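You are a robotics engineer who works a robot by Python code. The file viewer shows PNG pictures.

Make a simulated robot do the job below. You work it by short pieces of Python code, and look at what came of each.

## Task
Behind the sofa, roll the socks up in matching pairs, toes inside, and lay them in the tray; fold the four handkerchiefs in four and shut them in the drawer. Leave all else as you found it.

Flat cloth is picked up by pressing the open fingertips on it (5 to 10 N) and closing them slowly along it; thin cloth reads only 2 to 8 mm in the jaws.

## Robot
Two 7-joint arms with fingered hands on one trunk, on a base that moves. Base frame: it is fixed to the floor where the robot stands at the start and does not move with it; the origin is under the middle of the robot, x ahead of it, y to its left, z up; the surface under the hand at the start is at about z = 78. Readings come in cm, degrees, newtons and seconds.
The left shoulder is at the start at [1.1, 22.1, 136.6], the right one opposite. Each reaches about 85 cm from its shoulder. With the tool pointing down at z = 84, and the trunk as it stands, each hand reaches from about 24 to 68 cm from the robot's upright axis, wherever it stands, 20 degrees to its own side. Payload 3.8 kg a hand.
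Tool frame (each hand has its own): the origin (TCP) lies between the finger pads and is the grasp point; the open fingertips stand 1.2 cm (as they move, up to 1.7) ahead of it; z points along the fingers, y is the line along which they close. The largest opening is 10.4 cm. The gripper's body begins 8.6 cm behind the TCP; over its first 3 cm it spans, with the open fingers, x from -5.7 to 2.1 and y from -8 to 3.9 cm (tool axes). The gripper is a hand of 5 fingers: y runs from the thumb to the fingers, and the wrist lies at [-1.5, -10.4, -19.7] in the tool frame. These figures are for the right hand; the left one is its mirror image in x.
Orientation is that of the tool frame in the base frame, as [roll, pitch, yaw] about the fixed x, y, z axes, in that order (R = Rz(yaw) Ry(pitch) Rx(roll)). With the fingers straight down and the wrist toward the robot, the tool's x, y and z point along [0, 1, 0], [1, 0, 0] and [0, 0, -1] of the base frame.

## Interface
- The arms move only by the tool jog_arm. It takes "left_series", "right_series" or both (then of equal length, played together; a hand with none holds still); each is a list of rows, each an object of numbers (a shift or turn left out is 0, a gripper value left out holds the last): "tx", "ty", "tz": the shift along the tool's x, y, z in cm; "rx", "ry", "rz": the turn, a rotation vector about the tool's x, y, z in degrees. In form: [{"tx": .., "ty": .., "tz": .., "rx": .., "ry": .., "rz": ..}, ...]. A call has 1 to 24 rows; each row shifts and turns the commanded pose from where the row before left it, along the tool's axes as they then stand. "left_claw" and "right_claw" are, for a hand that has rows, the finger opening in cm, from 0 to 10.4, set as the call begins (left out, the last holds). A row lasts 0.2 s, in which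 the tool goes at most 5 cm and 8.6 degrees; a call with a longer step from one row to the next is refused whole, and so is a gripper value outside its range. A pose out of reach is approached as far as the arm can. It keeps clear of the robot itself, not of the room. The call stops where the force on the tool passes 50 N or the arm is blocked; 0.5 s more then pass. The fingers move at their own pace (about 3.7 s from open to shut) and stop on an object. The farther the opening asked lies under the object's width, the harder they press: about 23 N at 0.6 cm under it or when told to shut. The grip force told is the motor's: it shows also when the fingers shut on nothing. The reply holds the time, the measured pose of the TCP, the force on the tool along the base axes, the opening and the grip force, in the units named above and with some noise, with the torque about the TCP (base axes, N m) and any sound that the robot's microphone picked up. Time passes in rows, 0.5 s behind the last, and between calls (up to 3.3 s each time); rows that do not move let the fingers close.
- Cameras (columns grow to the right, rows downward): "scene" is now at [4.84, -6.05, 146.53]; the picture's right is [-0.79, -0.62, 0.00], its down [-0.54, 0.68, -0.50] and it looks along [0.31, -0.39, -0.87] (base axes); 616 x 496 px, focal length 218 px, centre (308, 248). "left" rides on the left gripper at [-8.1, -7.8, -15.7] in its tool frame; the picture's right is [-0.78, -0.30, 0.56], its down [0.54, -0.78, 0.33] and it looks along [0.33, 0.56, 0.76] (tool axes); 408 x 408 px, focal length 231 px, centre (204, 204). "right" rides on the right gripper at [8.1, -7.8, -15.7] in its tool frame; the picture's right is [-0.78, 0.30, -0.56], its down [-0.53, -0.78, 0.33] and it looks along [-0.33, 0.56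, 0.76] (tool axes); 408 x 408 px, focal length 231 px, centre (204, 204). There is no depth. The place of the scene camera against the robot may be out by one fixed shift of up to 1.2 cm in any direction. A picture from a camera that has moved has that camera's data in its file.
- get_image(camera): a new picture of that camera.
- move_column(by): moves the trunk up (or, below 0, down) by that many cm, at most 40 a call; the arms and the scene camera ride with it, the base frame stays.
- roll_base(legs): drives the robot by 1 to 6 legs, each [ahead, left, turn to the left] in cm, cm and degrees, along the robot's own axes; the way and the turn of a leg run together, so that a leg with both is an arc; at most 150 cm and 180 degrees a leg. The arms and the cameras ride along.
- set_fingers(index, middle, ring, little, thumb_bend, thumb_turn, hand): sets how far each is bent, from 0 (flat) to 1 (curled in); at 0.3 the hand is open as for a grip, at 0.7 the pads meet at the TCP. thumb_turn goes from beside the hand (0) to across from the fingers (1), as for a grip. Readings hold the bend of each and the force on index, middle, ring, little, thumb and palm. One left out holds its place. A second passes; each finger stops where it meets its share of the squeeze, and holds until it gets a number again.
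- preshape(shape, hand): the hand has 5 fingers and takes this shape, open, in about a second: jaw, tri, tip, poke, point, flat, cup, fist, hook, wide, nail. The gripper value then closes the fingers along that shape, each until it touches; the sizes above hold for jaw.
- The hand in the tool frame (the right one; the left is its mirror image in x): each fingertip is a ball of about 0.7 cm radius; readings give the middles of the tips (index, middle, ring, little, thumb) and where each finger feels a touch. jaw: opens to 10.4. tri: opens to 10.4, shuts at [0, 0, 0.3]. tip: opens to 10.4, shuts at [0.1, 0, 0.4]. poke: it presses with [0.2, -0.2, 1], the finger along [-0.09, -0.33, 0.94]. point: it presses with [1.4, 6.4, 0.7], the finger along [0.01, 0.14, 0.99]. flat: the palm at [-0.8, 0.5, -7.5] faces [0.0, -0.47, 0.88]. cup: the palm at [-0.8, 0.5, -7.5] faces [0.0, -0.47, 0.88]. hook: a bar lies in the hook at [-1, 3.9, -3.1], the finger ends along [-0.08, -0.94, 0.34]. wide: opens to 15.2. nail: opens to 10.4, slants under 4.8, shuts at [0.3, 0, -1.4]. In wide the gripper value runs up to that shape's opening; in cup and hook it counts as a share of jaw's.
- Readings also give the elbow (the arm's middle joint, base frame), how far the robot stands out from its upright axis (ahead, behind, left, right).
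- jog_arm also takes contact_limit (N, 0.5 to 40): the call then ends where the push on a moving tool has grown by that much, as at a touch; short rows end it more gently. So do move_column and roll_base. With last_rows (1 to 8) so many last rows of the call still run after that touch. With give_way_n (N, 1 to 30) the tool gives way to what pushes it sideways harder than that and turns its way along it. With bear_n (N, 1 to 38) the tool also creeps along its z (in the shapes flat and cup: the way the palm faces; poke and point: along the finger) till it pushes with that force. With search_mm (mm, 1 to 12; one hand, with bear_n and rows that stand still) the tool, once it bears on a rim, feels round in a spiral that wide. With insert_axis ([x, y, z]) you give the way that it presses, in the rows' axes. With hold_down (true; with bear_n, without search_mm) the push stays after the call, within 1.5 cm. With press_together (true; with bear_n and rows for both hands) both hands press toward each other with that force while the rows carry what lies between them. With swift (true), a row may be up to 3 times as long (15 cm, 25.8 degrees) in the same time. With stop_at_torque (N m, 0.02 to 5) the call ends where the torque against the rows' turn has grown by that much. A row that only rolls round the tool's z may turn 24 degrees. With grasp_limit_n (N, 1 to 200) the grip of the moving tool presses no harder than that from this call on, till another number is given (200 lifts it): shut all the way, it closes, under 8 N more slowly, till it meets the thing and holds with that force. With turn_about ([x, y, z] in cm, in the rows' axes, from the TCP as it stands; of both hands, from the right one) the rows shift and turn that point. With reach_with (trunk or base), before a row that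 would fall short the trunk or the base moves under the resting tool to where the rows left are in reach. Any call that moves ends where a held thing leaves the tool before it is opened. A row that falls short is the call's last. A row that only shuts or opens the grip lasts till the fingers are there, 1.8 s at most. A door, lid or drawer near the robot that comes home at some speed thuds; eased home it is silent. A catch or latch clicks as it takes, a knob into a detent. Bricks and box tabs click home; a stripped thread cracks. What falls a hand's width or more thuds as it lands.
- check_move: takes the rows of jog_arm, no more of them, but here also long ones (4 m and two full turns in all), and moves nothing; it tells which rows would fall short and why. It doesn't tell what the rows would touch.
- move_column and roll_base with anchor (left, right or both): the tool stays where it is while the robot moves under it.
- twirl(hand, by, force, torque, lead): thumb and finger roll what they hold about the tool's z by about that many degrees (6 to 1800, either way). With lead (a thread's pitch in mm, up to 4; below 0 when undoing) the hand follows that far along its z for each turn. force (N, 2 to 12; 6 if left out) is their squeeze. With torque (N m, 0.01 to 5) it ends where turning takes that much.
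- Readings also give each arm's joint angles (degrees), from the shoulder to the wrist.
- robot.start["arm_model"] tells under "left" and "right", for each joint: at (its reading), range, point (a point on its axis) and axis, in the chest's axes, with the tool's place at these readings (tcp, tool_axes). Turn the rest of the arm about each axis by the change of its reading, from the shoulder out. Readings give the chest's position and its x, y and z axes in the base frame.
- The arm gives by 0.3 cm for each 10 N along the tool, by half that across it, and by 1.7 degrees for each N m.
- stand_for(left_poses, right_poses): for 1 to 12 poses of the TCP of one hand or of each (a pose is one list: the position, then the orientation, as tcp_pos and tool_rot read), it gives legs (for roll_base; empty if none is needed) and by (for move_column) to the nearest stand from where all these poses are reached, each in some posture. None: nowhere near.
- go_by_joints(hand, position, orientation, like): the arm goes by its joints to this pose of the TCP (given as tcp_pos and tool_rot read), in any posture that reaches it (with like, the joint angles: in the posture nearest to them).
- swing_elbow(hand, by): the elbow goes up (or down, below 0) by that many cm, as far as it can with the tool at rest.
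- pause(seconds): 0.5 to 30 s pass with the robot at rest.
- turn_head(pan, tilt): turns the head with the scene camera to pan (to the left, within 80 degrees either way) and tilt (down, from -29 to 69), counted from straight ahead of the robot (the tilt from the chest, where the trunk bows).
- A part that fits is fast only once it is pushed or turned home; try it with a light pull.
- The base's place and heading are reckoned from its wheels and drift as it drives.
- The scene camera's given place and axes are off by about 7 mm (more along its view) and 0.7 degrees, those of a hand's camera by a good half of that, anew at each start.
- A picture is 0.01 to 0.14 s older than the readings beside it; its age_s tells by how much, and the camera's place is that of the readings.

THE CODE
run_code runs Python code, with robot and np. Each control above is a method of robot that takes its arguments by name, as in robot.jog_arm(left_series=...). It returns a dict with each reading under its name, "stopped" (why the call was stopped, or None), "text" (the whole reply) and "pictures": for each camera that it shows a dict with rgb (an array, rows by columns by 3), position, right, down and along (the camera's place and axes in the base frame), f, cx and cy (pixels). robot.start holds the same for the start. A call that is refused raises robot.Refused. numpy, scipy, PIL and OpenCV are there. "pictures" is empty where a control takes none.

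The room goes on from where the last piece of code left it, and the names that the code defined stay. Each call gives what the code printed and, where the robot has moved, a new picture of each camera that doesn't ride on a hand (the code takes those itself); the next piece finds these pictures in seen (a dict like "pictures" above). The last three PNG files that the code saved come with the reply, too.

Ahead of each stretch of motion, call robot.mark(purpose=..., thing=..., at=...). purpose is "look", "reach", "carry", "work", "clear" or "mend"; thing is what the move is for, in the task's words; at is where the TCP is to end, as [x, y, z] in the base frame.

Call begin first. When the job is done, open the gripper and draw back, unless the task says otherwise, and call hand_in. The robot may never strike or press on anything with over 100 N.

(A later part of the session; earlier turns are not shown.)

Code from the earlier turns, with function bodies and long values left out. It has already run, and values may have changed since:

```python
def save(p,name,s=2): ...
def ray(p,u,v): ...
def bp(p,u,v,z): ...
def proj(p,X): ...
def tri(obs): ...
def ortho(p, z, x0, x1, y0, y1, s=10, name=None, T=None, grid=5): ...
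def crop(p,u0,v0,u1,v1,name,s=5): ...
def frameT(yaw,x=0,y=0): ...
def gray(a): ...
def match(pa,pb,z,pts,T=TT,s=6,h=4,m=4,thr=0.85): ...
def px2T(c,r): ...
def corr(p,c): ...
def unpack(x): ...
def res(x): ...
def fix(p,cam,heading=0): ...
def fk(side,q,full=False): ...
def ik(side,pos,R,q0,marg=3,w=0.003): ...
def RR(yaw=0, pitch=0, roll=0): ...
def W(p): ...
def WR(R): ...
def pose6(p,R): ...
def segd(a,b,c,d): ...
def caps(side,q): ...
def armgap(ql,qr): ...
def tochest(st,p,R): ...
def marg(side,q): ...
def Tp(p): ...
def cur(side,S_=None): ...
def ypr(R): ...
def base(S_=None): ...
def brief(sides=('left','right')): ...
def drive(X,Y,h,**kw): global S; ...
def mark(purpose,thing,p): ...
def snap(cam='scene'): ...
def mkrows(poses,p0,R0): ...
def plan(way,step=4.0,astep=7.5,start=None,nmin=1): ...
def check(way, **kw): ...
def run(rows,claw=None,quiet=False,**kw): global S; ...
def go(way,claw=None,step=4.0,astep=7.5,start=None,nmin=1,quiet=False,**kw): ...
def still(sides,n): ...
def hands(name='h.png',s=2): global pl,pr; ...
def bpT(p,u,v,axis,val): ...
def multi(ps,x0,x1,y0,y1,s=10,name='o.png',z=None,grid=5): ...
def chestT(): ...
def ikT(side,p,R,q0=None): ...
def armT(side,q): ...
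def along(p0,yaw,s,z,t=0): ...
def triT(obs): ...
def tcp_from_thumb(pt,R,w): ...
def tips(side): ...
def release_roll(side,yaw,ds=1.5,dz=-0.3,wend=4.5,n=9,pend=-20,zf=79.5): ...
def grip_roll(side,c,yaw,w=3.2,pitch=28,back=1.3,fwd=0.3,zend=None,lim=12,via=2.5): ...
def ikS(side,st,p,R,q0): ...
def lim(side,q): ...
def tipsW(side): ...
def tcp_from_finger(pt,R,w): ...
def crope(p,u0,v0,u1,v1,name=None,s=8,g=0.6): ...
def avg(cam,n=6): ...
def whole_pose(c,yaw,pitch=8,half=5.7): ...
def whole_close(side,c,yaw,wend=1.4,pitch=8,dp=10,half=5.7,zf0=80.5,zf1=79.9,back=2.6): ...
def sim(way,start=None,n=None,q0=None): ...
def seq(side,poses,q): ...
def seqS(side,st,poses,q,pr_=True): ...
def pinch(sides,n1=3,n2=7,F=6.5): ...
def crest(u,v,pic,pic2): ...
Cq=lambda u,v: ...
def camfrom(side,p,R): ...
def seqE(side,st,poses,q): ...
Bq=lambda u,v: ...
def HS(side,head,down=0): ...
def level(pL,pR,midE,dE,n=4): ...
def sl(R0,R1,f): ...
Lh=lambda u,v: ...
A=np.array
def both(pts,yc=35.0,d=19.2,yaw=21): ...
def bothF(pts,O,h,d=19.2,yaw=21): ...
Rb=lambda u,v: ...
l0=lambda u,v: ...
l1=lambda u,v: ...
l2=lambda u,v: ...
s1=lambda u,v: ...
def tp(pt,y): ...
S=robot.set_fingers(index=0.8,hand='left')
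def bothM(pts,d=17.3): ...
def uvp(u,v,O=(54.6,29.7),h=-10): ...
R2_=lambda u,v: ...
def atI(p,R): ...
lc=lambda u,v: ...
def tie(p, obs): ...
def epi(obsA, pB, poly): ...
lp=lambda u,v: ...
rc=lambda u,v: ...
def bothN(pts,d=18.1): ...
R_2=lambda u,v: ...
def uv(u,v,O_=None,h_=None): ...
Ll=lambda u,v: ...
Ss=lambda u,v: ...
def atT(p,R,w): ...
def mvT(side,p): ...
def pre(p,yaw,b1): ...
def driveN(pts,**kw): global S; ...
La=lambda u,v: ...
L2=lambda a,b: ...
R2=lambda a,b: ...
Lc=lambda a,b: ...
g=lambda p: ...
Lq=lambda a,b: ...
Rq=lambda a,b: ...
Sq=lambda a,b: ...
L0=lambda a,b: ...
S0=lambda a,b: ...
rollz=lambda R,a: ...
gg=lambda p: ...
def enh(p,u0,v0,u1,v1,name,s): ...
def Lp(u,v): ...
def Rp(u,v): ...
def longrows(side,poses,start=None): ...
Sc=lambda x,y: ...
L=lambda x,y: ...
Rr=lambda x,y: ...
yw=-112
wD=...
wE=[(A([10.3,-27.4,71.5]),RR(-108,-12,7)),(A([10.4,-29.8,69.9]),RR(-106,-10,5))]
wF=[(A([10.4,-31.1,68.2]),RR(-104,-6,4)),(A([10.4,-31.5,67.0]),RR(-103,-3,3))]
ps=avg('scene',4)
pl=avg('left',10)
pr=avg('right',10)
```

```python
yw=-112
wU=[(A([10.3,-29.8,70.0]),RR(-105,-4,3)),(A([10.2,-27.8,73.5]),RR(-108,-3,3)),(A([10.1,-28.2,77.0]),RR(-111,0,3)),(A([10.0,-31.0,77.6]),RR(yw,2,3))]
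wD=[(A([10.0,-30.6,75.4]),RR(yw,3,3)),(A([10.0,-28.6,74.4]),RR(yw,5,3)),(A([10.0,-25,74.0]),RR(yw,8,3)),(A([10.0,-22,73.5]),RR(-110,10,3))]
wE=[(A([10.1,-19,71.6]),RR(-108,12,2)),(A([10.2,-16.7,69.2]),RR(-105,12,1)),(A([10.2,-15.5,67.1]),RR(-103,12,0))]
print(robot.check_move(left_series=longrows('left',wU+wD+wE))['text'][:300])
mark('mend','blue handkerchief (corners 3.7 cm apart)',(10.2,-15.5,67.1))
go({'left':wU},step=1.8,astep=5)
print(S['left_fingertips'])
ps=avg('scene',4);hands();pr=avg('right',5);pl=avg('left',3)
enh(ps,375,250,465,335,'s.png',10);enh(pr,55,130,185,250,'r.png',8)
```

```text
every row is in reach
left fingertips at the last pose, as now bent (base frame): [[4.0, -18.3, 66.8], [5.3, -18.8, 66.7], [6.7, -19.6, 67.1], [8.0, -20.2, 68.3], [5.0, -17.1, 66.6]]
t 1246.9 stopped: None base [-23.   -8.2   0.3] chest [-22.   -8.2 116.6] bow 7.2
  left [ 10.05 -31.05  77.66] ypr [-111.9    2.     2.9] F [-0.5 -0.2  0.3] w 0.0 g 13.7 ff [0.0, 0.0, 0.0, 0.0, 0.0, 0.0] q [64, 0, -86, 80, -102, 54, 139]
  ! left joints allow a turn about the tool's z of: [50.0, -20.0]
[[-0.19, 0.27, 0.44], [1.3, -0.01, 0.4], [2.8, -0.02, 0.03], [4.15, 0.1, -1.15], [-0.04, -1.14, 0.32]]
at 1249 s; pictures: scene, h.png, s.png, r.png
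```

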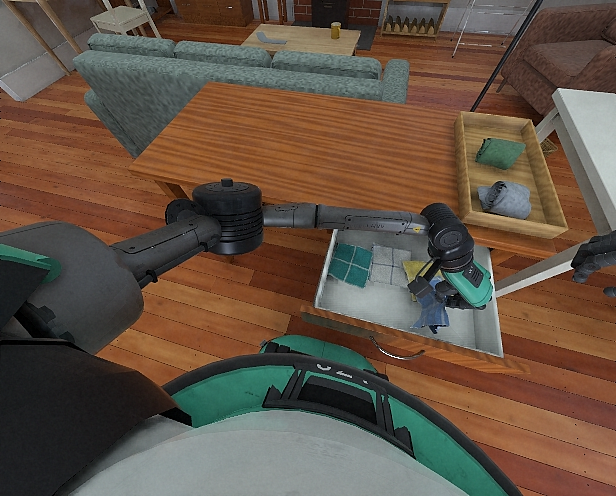

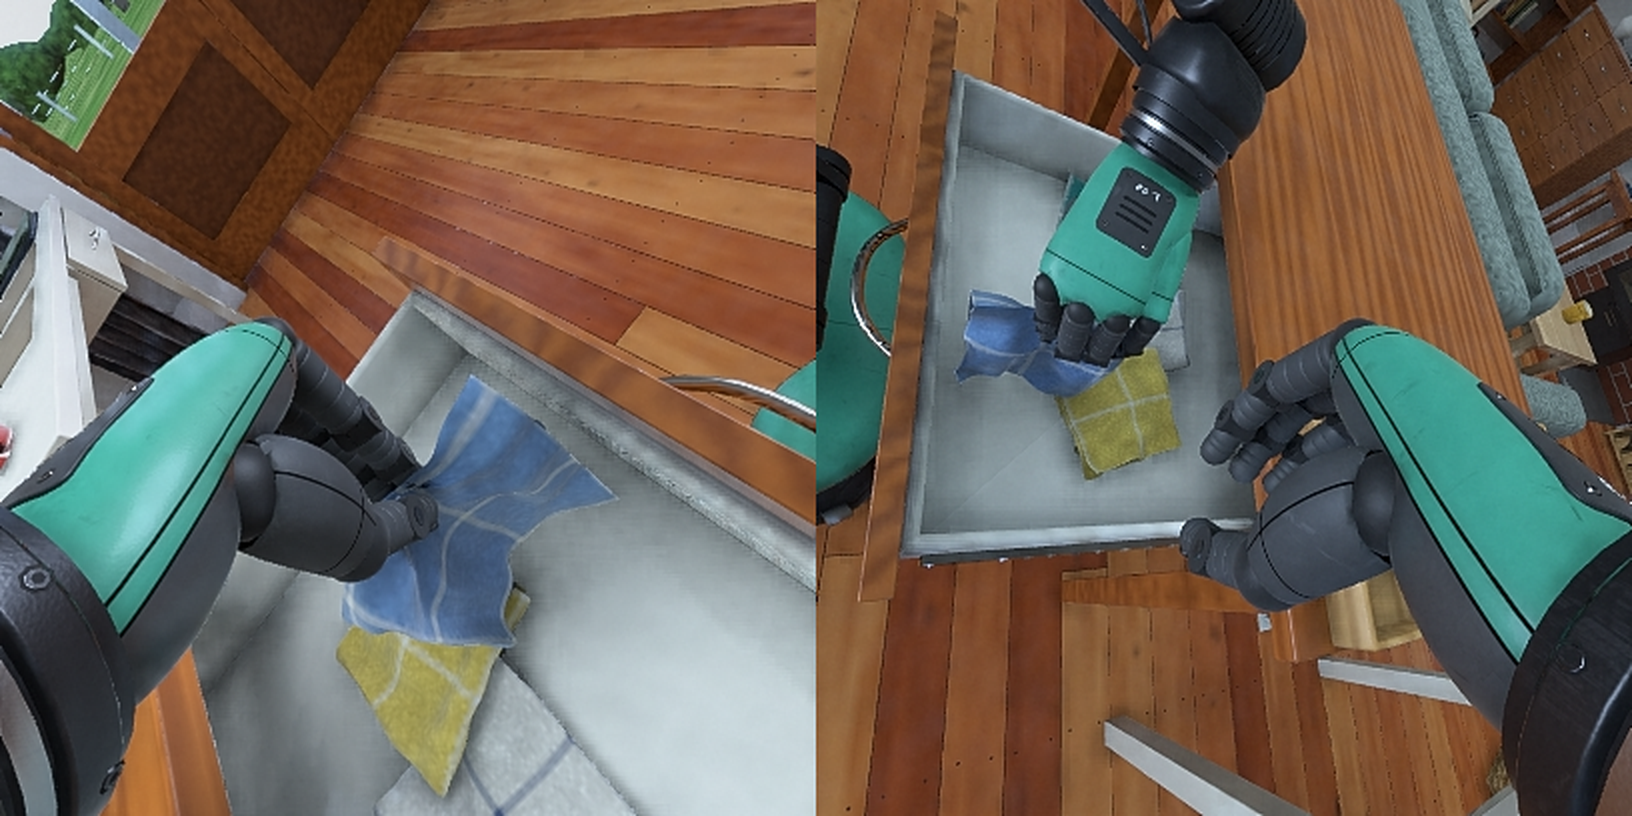

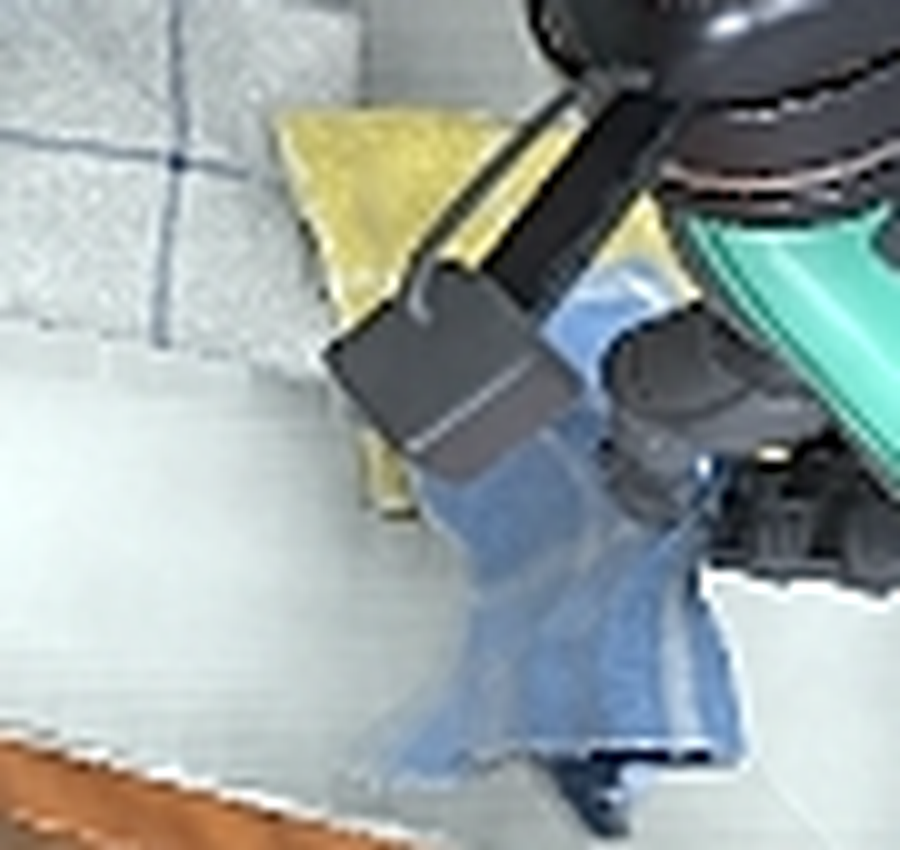

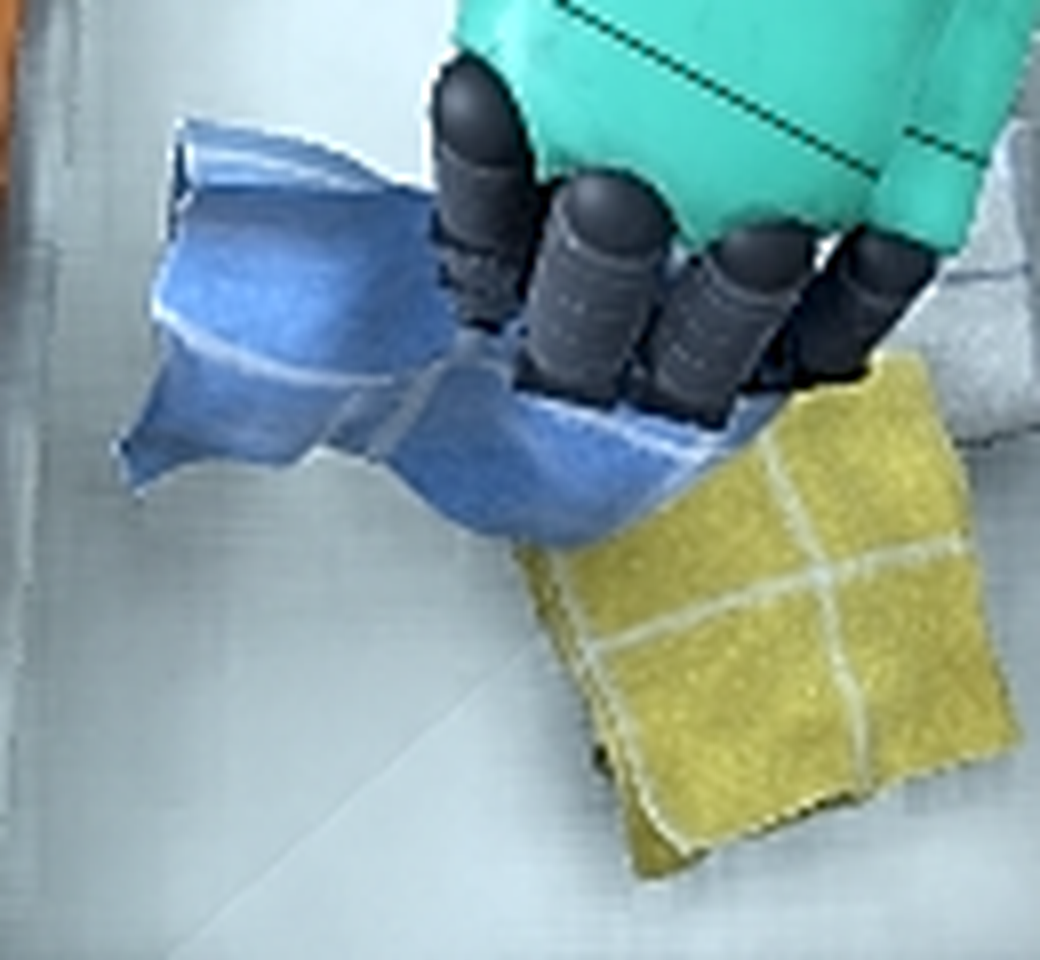

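```python
print('A',[bpT(pl,513/2,644/2,2,z).round(1) for z in (66,66.7,67.5)])
print('B',triT([(pl,617/2,497/2),(ps,375+365/10-.45,250+780/10-.45)]),[bpT(pl,617/2,497/2,2,z).round(1) for z in (66,66.7)])
print('line',bpT(pl,511/2,548/2,2,67).round(1))
print('D',triT([(ps,375+612/10-.45,250+832/10-.45),(pr,55+135/8-.44,130+490/8-.44)]))
print('E',[bpT(pr,55+565/8,130+548/8,2,z).round(1) for z in (66,67)])
print('yellow edge',[bpT(pl,x/2,y/2,2,65.3).round(1) for x,y in [(530,600),(503,650),(446,795)]])
```

```text
A [array([ 15.2, -27.3,  66. ]), array([ 14.9, -27.1,  66.7]), array([ 14.6, -26.9,  67.5])]
B (array([  5.29, -28.39,  64.7 ]), np.float64(0.9)) [array([  5.2, -28.1,  66. ]), array([  5.2, -27.9,  66.7])]
line [ 11.2 -30.4  67. ]
D (array([  4.52, -32.65,  68.71]), np.float64(0.5))
E [array([ 13.8, -31.9,  66. ]), array([ 13.5, -32.3,  67. ])]
yellow edge [array([ 13. , -28.3,  65.3]), array([ 16.2, -27.7,  65.3]), array([ 24.2, -25.1,  65.3])]
at 1249 s; pictures: none, as the robot has not moved
```

```python
wD=[(A([9.8,-29.8,76.2]),RR(yw,3,2)),(A([9.8,-29.0,75.0]),RR(yw,4,2)),(A([9.8,-27.0,74.3]),RR(yw,6,2)),(A([9.9,-23.8,73.9]),RR(yw,8,2)),(A([10.0,-21,73.4]),RR(-110,10,2))]
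mark('carry','blue handkerchief',(10.2,-14.5,67.1))
go({'left':wD},step=1.0,astep=4)
ps=avg('scene',4);hands();pr=avg('right',5);pl=avg('left',4)
enh(pl,160,170,350,350,'l.png',5);enh(pr,55,100,175,200,'r.png',9)
```

```text
t 1251.5 stopped: None base [-23.   -8.2   0.3] chest [-22.1  -8.2 116.6] bow 7.2
  left [ 10.03 -21.01  73.35] ypr [-110.2   10.2    2.1] F [-0.7 -0.2  0. ] w 0.0 g 14.1 ff [0.1, 0.0, 0.0, 0.0, 0.1, 0.0] q [54, 21, -83, 92, -94, 48, 124]
  ! left joints allow a turn about the tool's z of: [280.0, -30.0]
at 1252 s; pictures: scene, h.png, l.png, r.png
```

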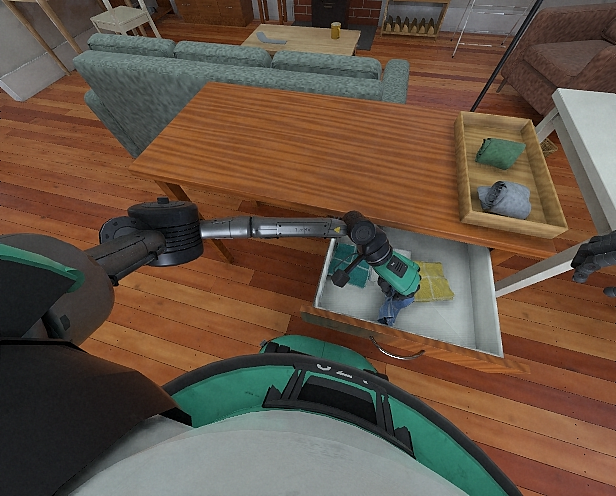

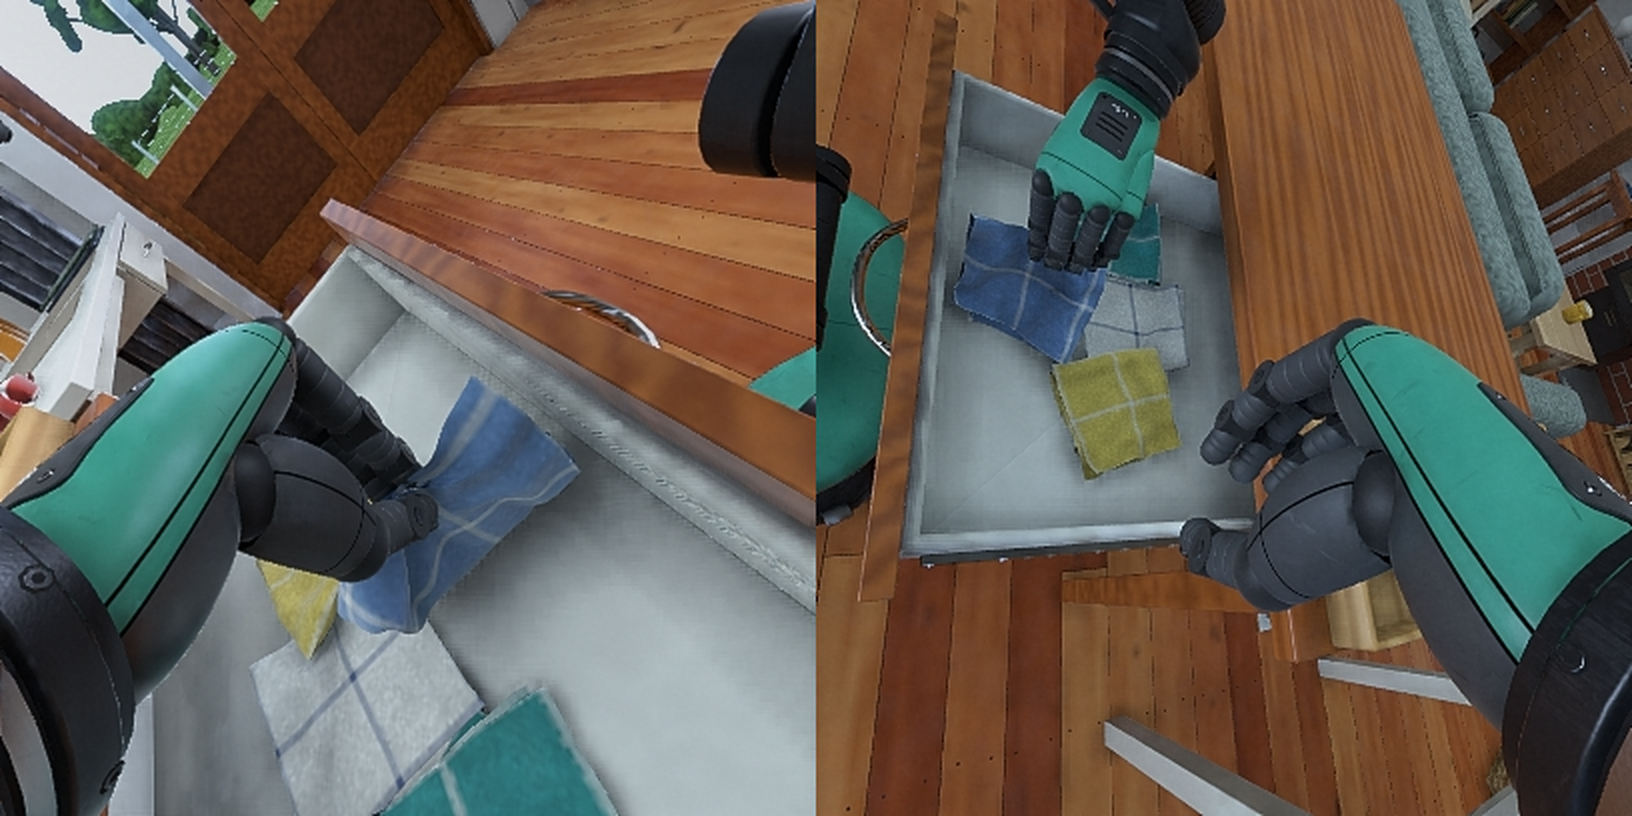

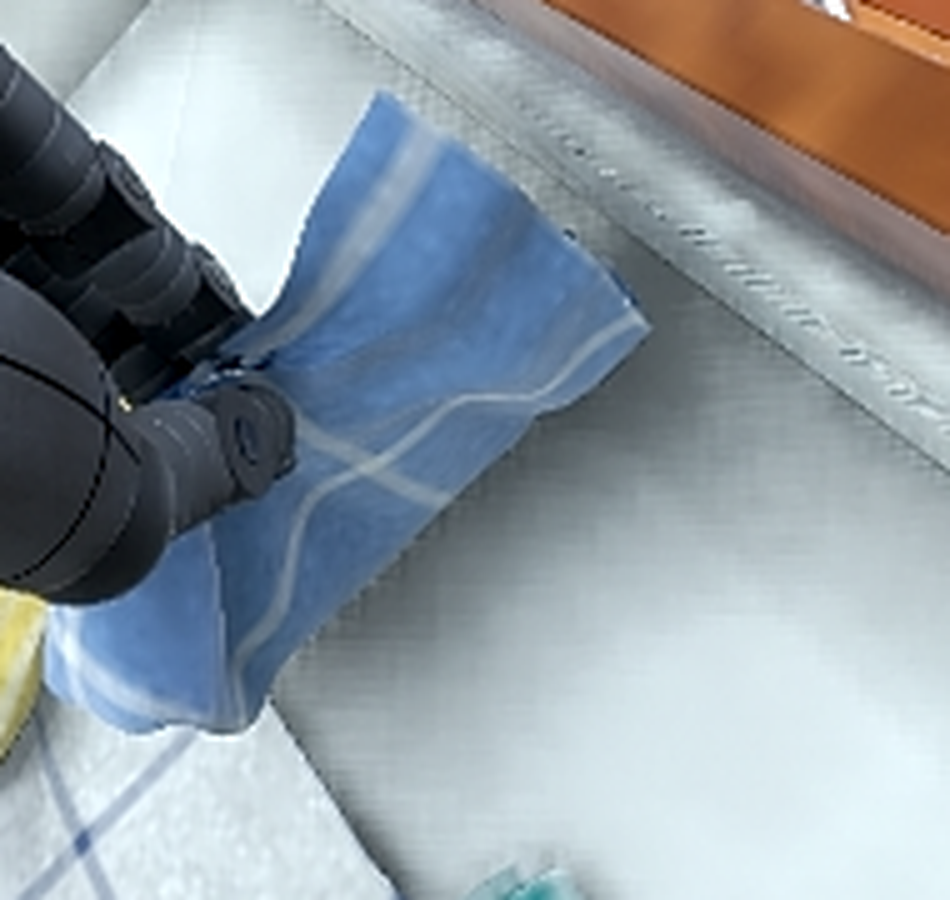

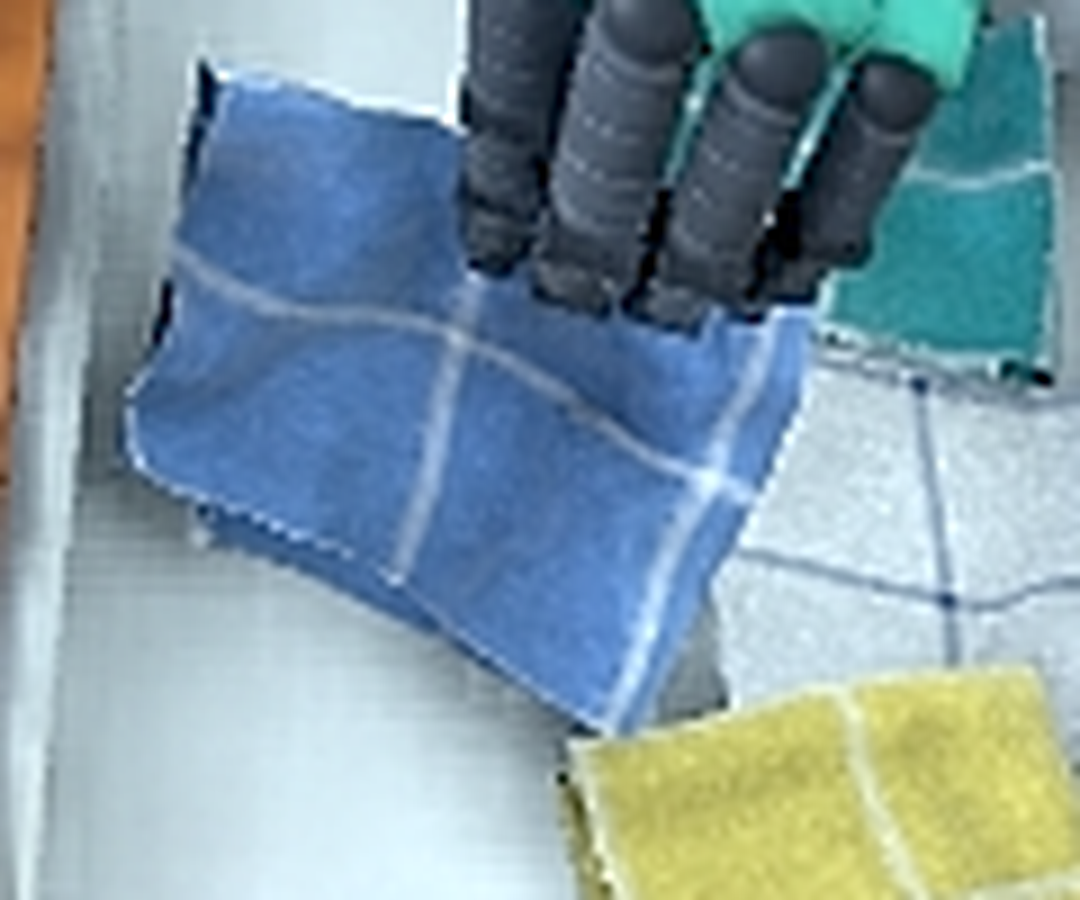

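```python
wE=[(A([10.2,-18.2,71.7]),RR(-108,12,2)),(A([10.4,-15.9,69.4]),RR(-105,13,1)),(A([10.5,-14.6,67.1]),RR(-103,12,0))]
go({'left':wE},step=1.0,astep=4,contact_limit=5)
ps=avg('scene',4);hands();pr=avg('right',6);pl=avg('left',4)
enh(pr,55,90,175,195,'r.png',9);multi([pr,ps],0,22,-33,-7,s=28,name='o.png',z=65.0)
```

```text
t 1255.9 stopped: None base [-23.   -8.2   0.3] chest [-22.1  -8.2 116.6] bow 7.2
  left [ 10.42 -14.59  67.07] ypr [-1.028e+02  1.200e+01  1.000e-01] F [-0.4 -0.6  0.5] w 0.0 g 14.0 ff [0.1, 0.1, 0.1, 0.0, 0.0, 0.1] q [46, 29, -81, 89, -89, 42, 114]
  ! left joints allow a turn about the tool's z of: [260.0, -60.0]
at 1256 s; pictures: scene, h.png, r.png, o.png
```

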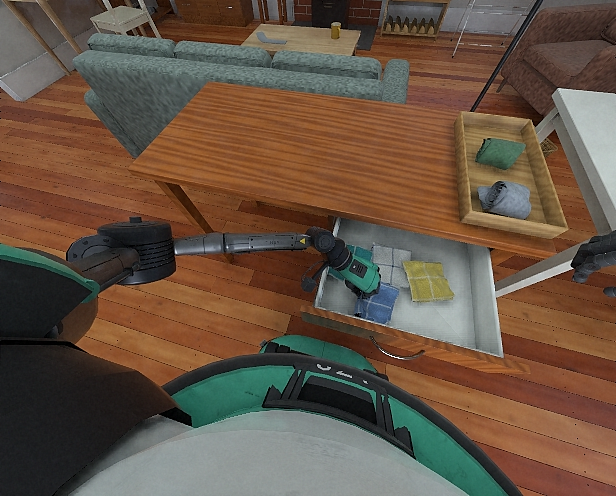

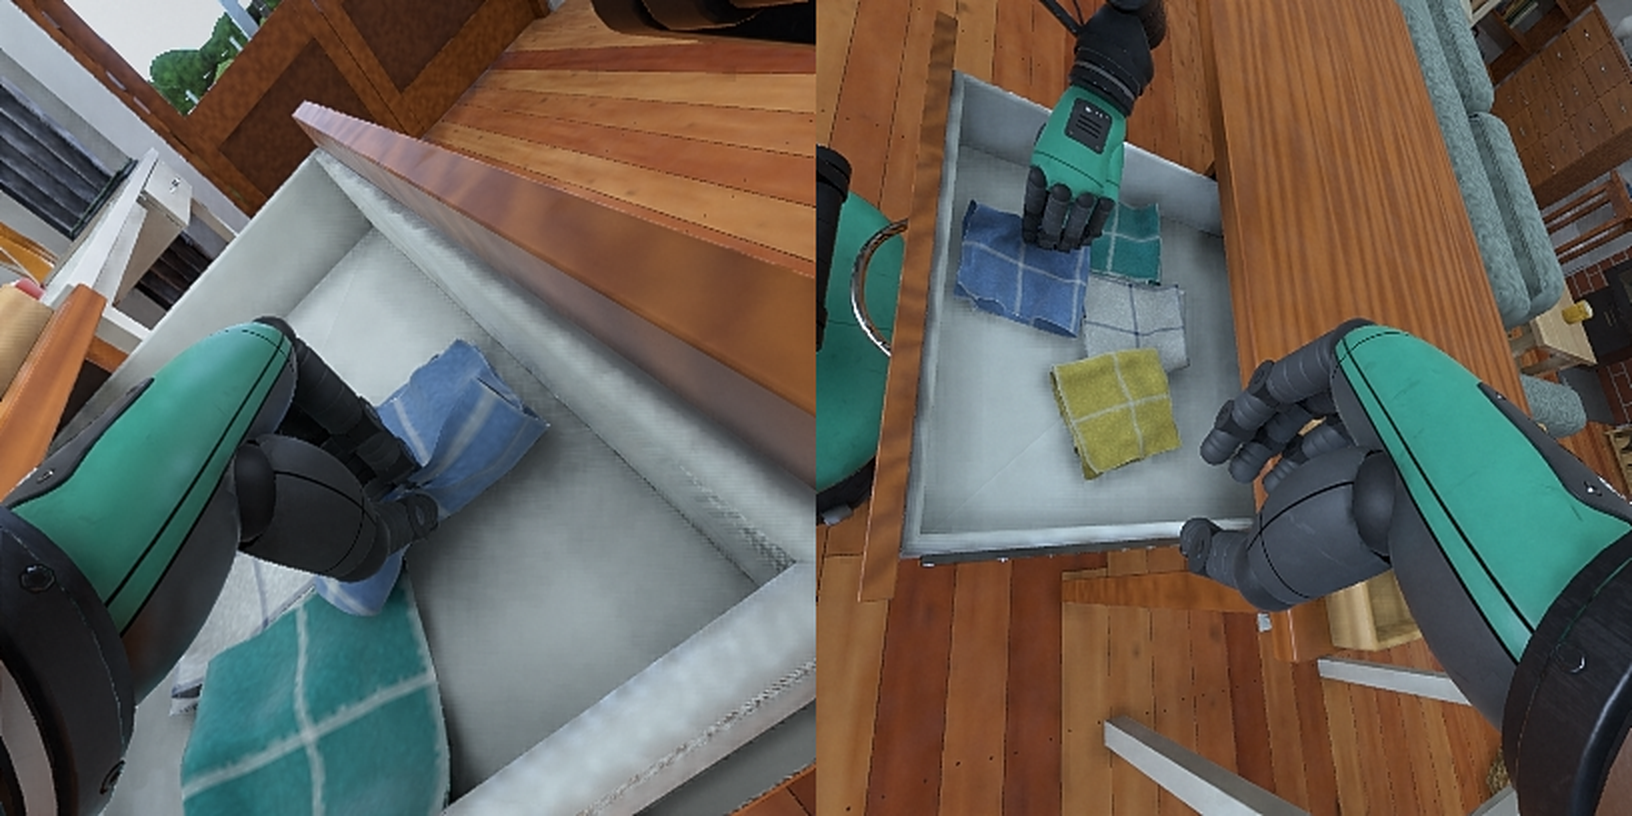

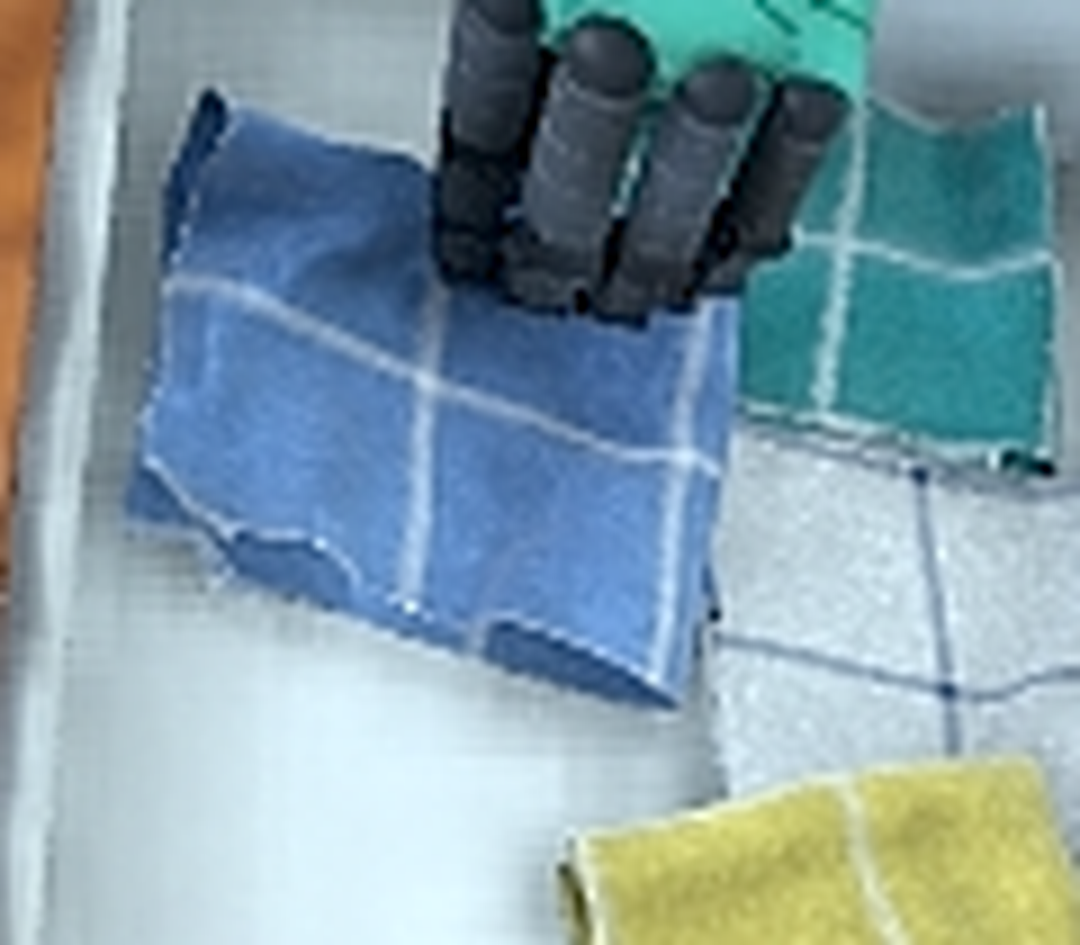

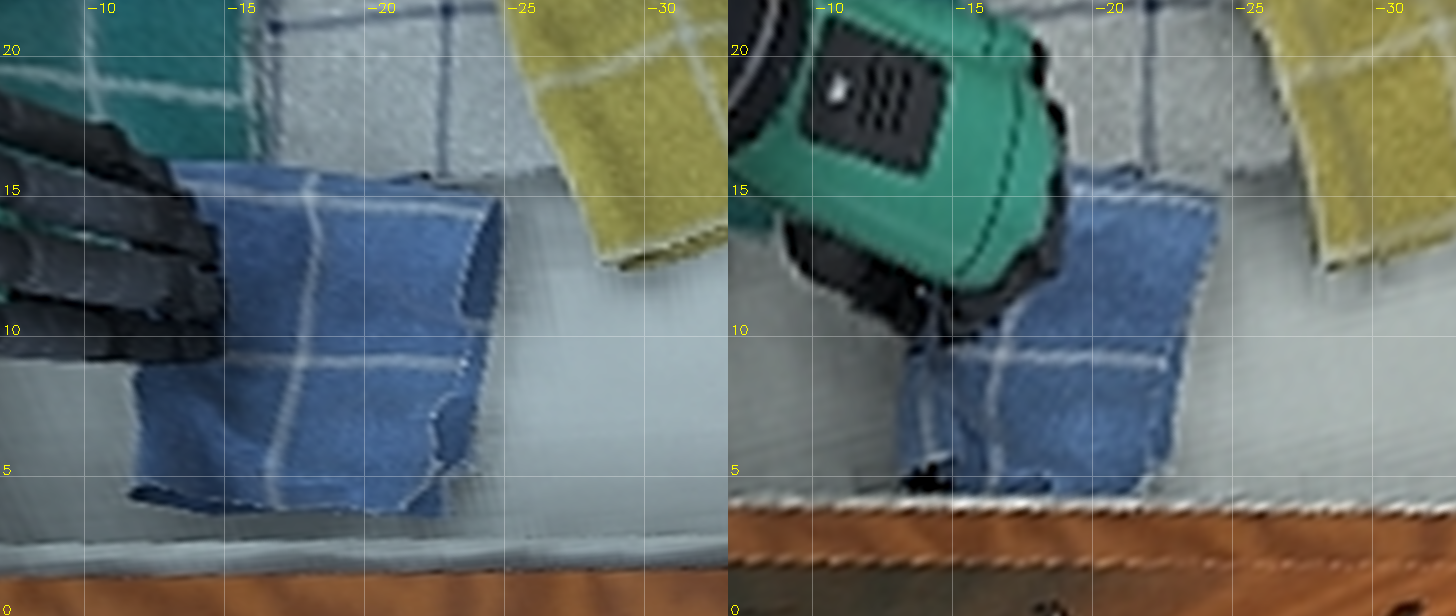

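```python
mark('clear','blue handkerchief',(11,-11,80))
go({'left':[(A([10.5,-14.0,67.0]),RR(-102,8,0))]},claw={'left':2.2},nmin=4,step=1.0,astep=4,quiet=True)
go({'left':[(A([10.5,-12.4,67.3]),RR(-100,2,0))]},claw={'left':3.2},nmin=3,step=1.0,astep=4,quiet=True)
print(S['stopped'],S['left_force'])
go({'left':[(A([10.5,-11.7,69.0]),RR(-99,0,0)),(A([10.5,-11.5,73]),RR(-96,0,0)),(A([10.8,-11.0,78.5]),RR(-88,0,0))]},step=1.8,astep=6)
ps=avg('scene',4);hands();pr=avg('right',6);pl=avg('left',4)
enh(pr,55,85,175,190,'r.png',9);multi([pr,pl,ps],0,22,-30,-6,s=22,name='o.png',z=65.0)
```

```text
None [-0.6, -0.2, 0.2]
t 1260.2 stopped: None base [-23.   -8.2   0.3] chest [-22.1  -8.2 116.5] bow 7.3
  left [ 10.77 -10.97  78.44] ypr [-88.3   0.1  -0.2] F [-0.6 -0.2  0.1] w 3.11 g 0.1 ff [0.0, 0.0, 0.0, 0.0, 0.0, 0.0] q [58, 40, -82, 116, -113, 52, 163]
  ! left joints allow a turn about the tool's z of: [360.0, -30.0]
at 1260 s; pictures: scene, h.png, r.png, o.png
```

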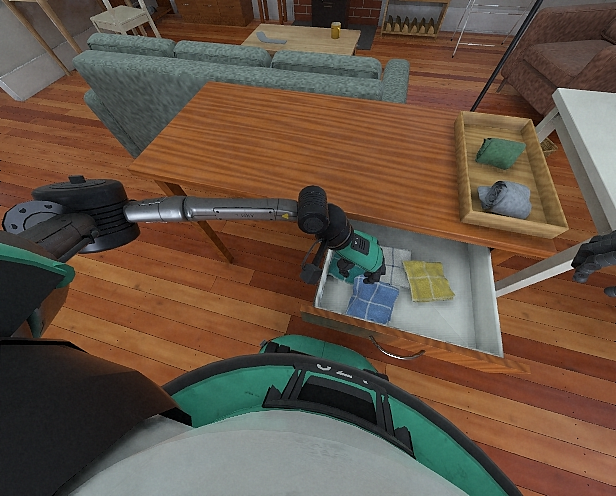

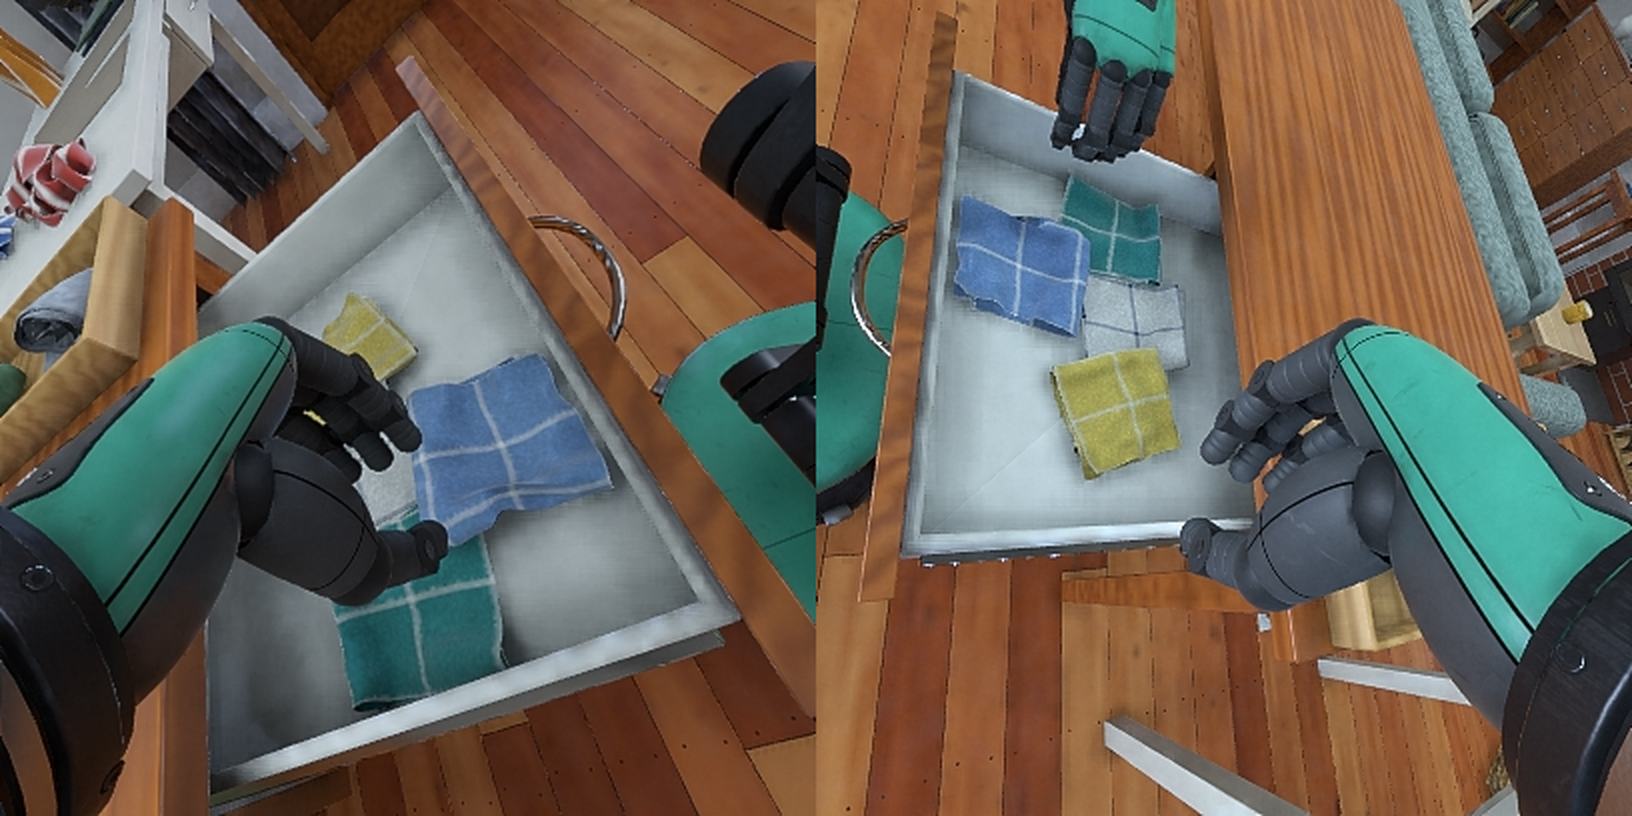

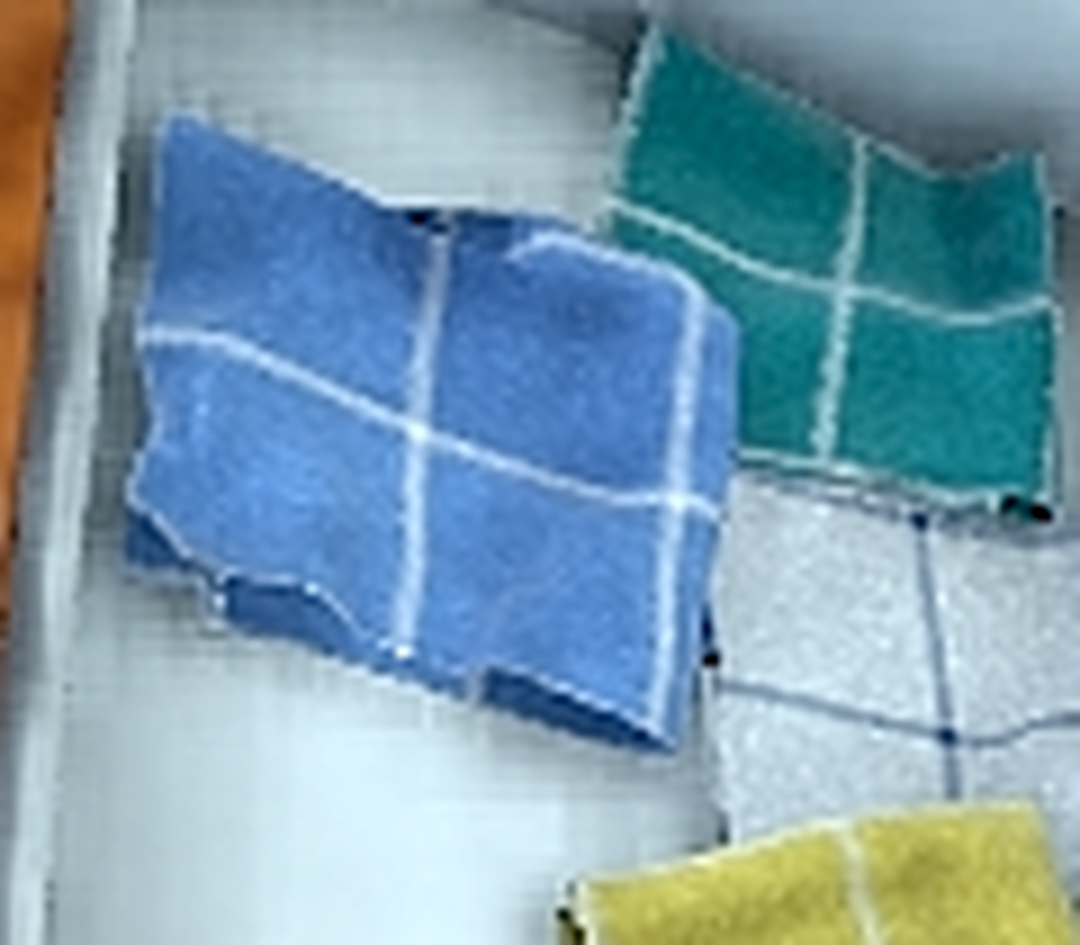

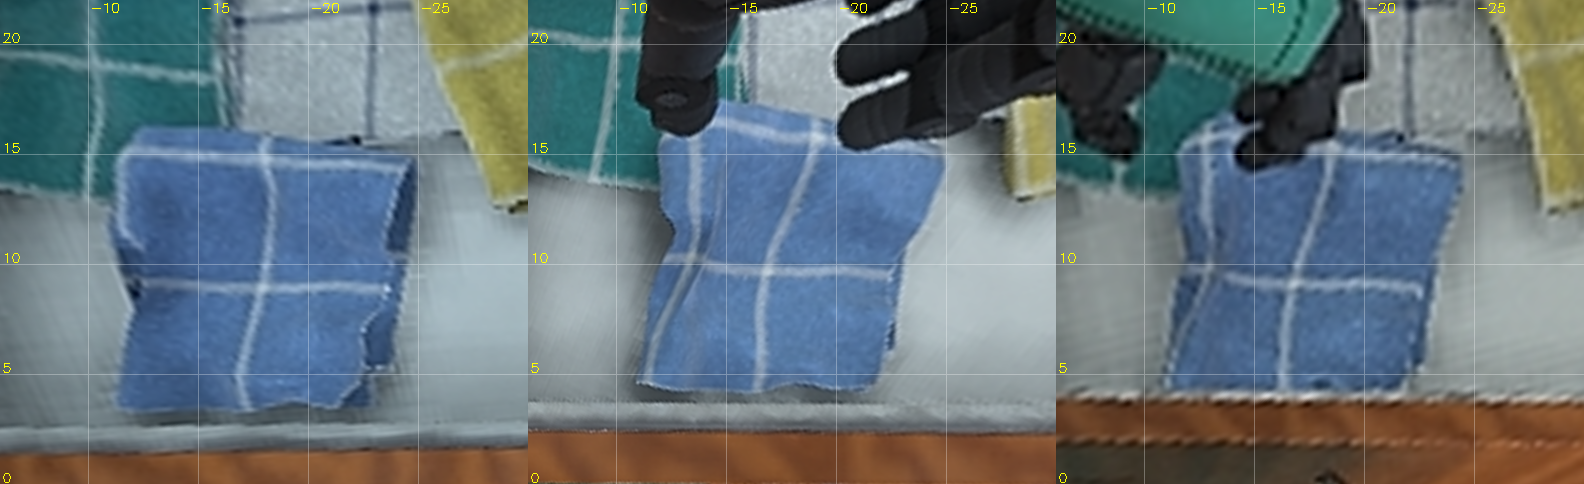

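```python
multi([ps,pl,pr],-6,34,-56,6,s=8,name='o.png',z=74.6)
Rp_=RR(12,60)
way={'left':[(A([10.8,-8,84]),RR(-78,0)),(A([10.5,-1,89]),RR(-62,3)),(A([10,6,91]),RR(-48,6)),(A([10,10,91]),RR(-40,8))],
     'right':[(A([5,-44,87]),RR(50,16)),(A([-2,-41,80]),RR(36,36)),(A([-4.3,-38.5,73]),RR(22,52)),(A([-3.3,-37.5,68]),Rp_)]}
r=plan(way,4,7.5);print(len(r['left']),robot.check_move(left_series=r['left'],right_series=r['right'])['text'][:300])
print(robot.check_move(right_series=longrows('right',way['right']+[(A([x,-37.5,68]),Rp_) for x in (5,15,22,27.5)]))['text'][:300])
Q=sim(way,n=2)
```

```text
11 left hand would fall short: row 8, 9, 10, 11 (row 8: joint 4, 7 at its end (1 is at the shoulder); short by 2.4 cm and 5.0 degrees; the last pose is in reach with the trunk moved by 10.0 cm; with reach_with the robot looks for a place from which the rows are in reach)
right hand would fall short: ro
right hand would fall short: row 3, 4, 5, 6, 7, 8 (row 3: joint 2, 3, 5 at its end (1 is at the shoulder); short by 7.1 cm and 19.0 degrees; another posture of the arm reaches the last pose; with reach_with the robot looks for a place from which the rows are in reach)
right fingertips at the last po
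 0 l [ 11. -10.  80.] e0.0 4j7 [  59   42  -80  120 -115   53  168] r [ 10. -45.  91.] e0.0 21j4 [ 105  116 -107  123  117  -60  -61] gap 28.6
 2 l [11. -8. 84.] e0.0 3j7 [  39   41  -55  128 -122   69  169] r [  5. -44.  87.] e0.0 14j2 [ 108  133 -120  128  123  -51  -76] gap 29.4
 4 l [11. -4. 87.] e0.0 3j7 [  20   37  -32  137 -128   80  169] r [  0. -42.  83.] e0.0 3j2 [ 101  144 -133  127  143  -43 -107] gap 29.7
 6 l [10.  1. 90.] e1.0 3j4 [  10   35  -16  141 -126   86  169] r [ -3. -40.  78.] e2.4 3j2 [ 100  144 -144  122  161  -44 -129] gap 32.0
 8 l [10.  5. 91.] e2.7 3j4 [   3   38   -1  141 -118   86  169] r [ -4. -39.  74.] e8.9 3j2 [  97  144 -144  122  161  -41 -128] gap 32.2
10 l [10. 10. 91.] e3.5 3j4 [ -10   44   13  141 -111   76  169] r [ -3. -38.  68.] e15.6 3j2 [  97  144 -144  123  161  -34 -125] gap 32.2
10 l [10. 10. 91.] e3.5 3j4 [ -10   44   13  141 -111   76  169] r [ -3. -38.  68.] e15.6 3j2 [  97  144 -144  123  161  -34 -125] gap 32.2
at 1260 s; pictures: scene, o.png
```

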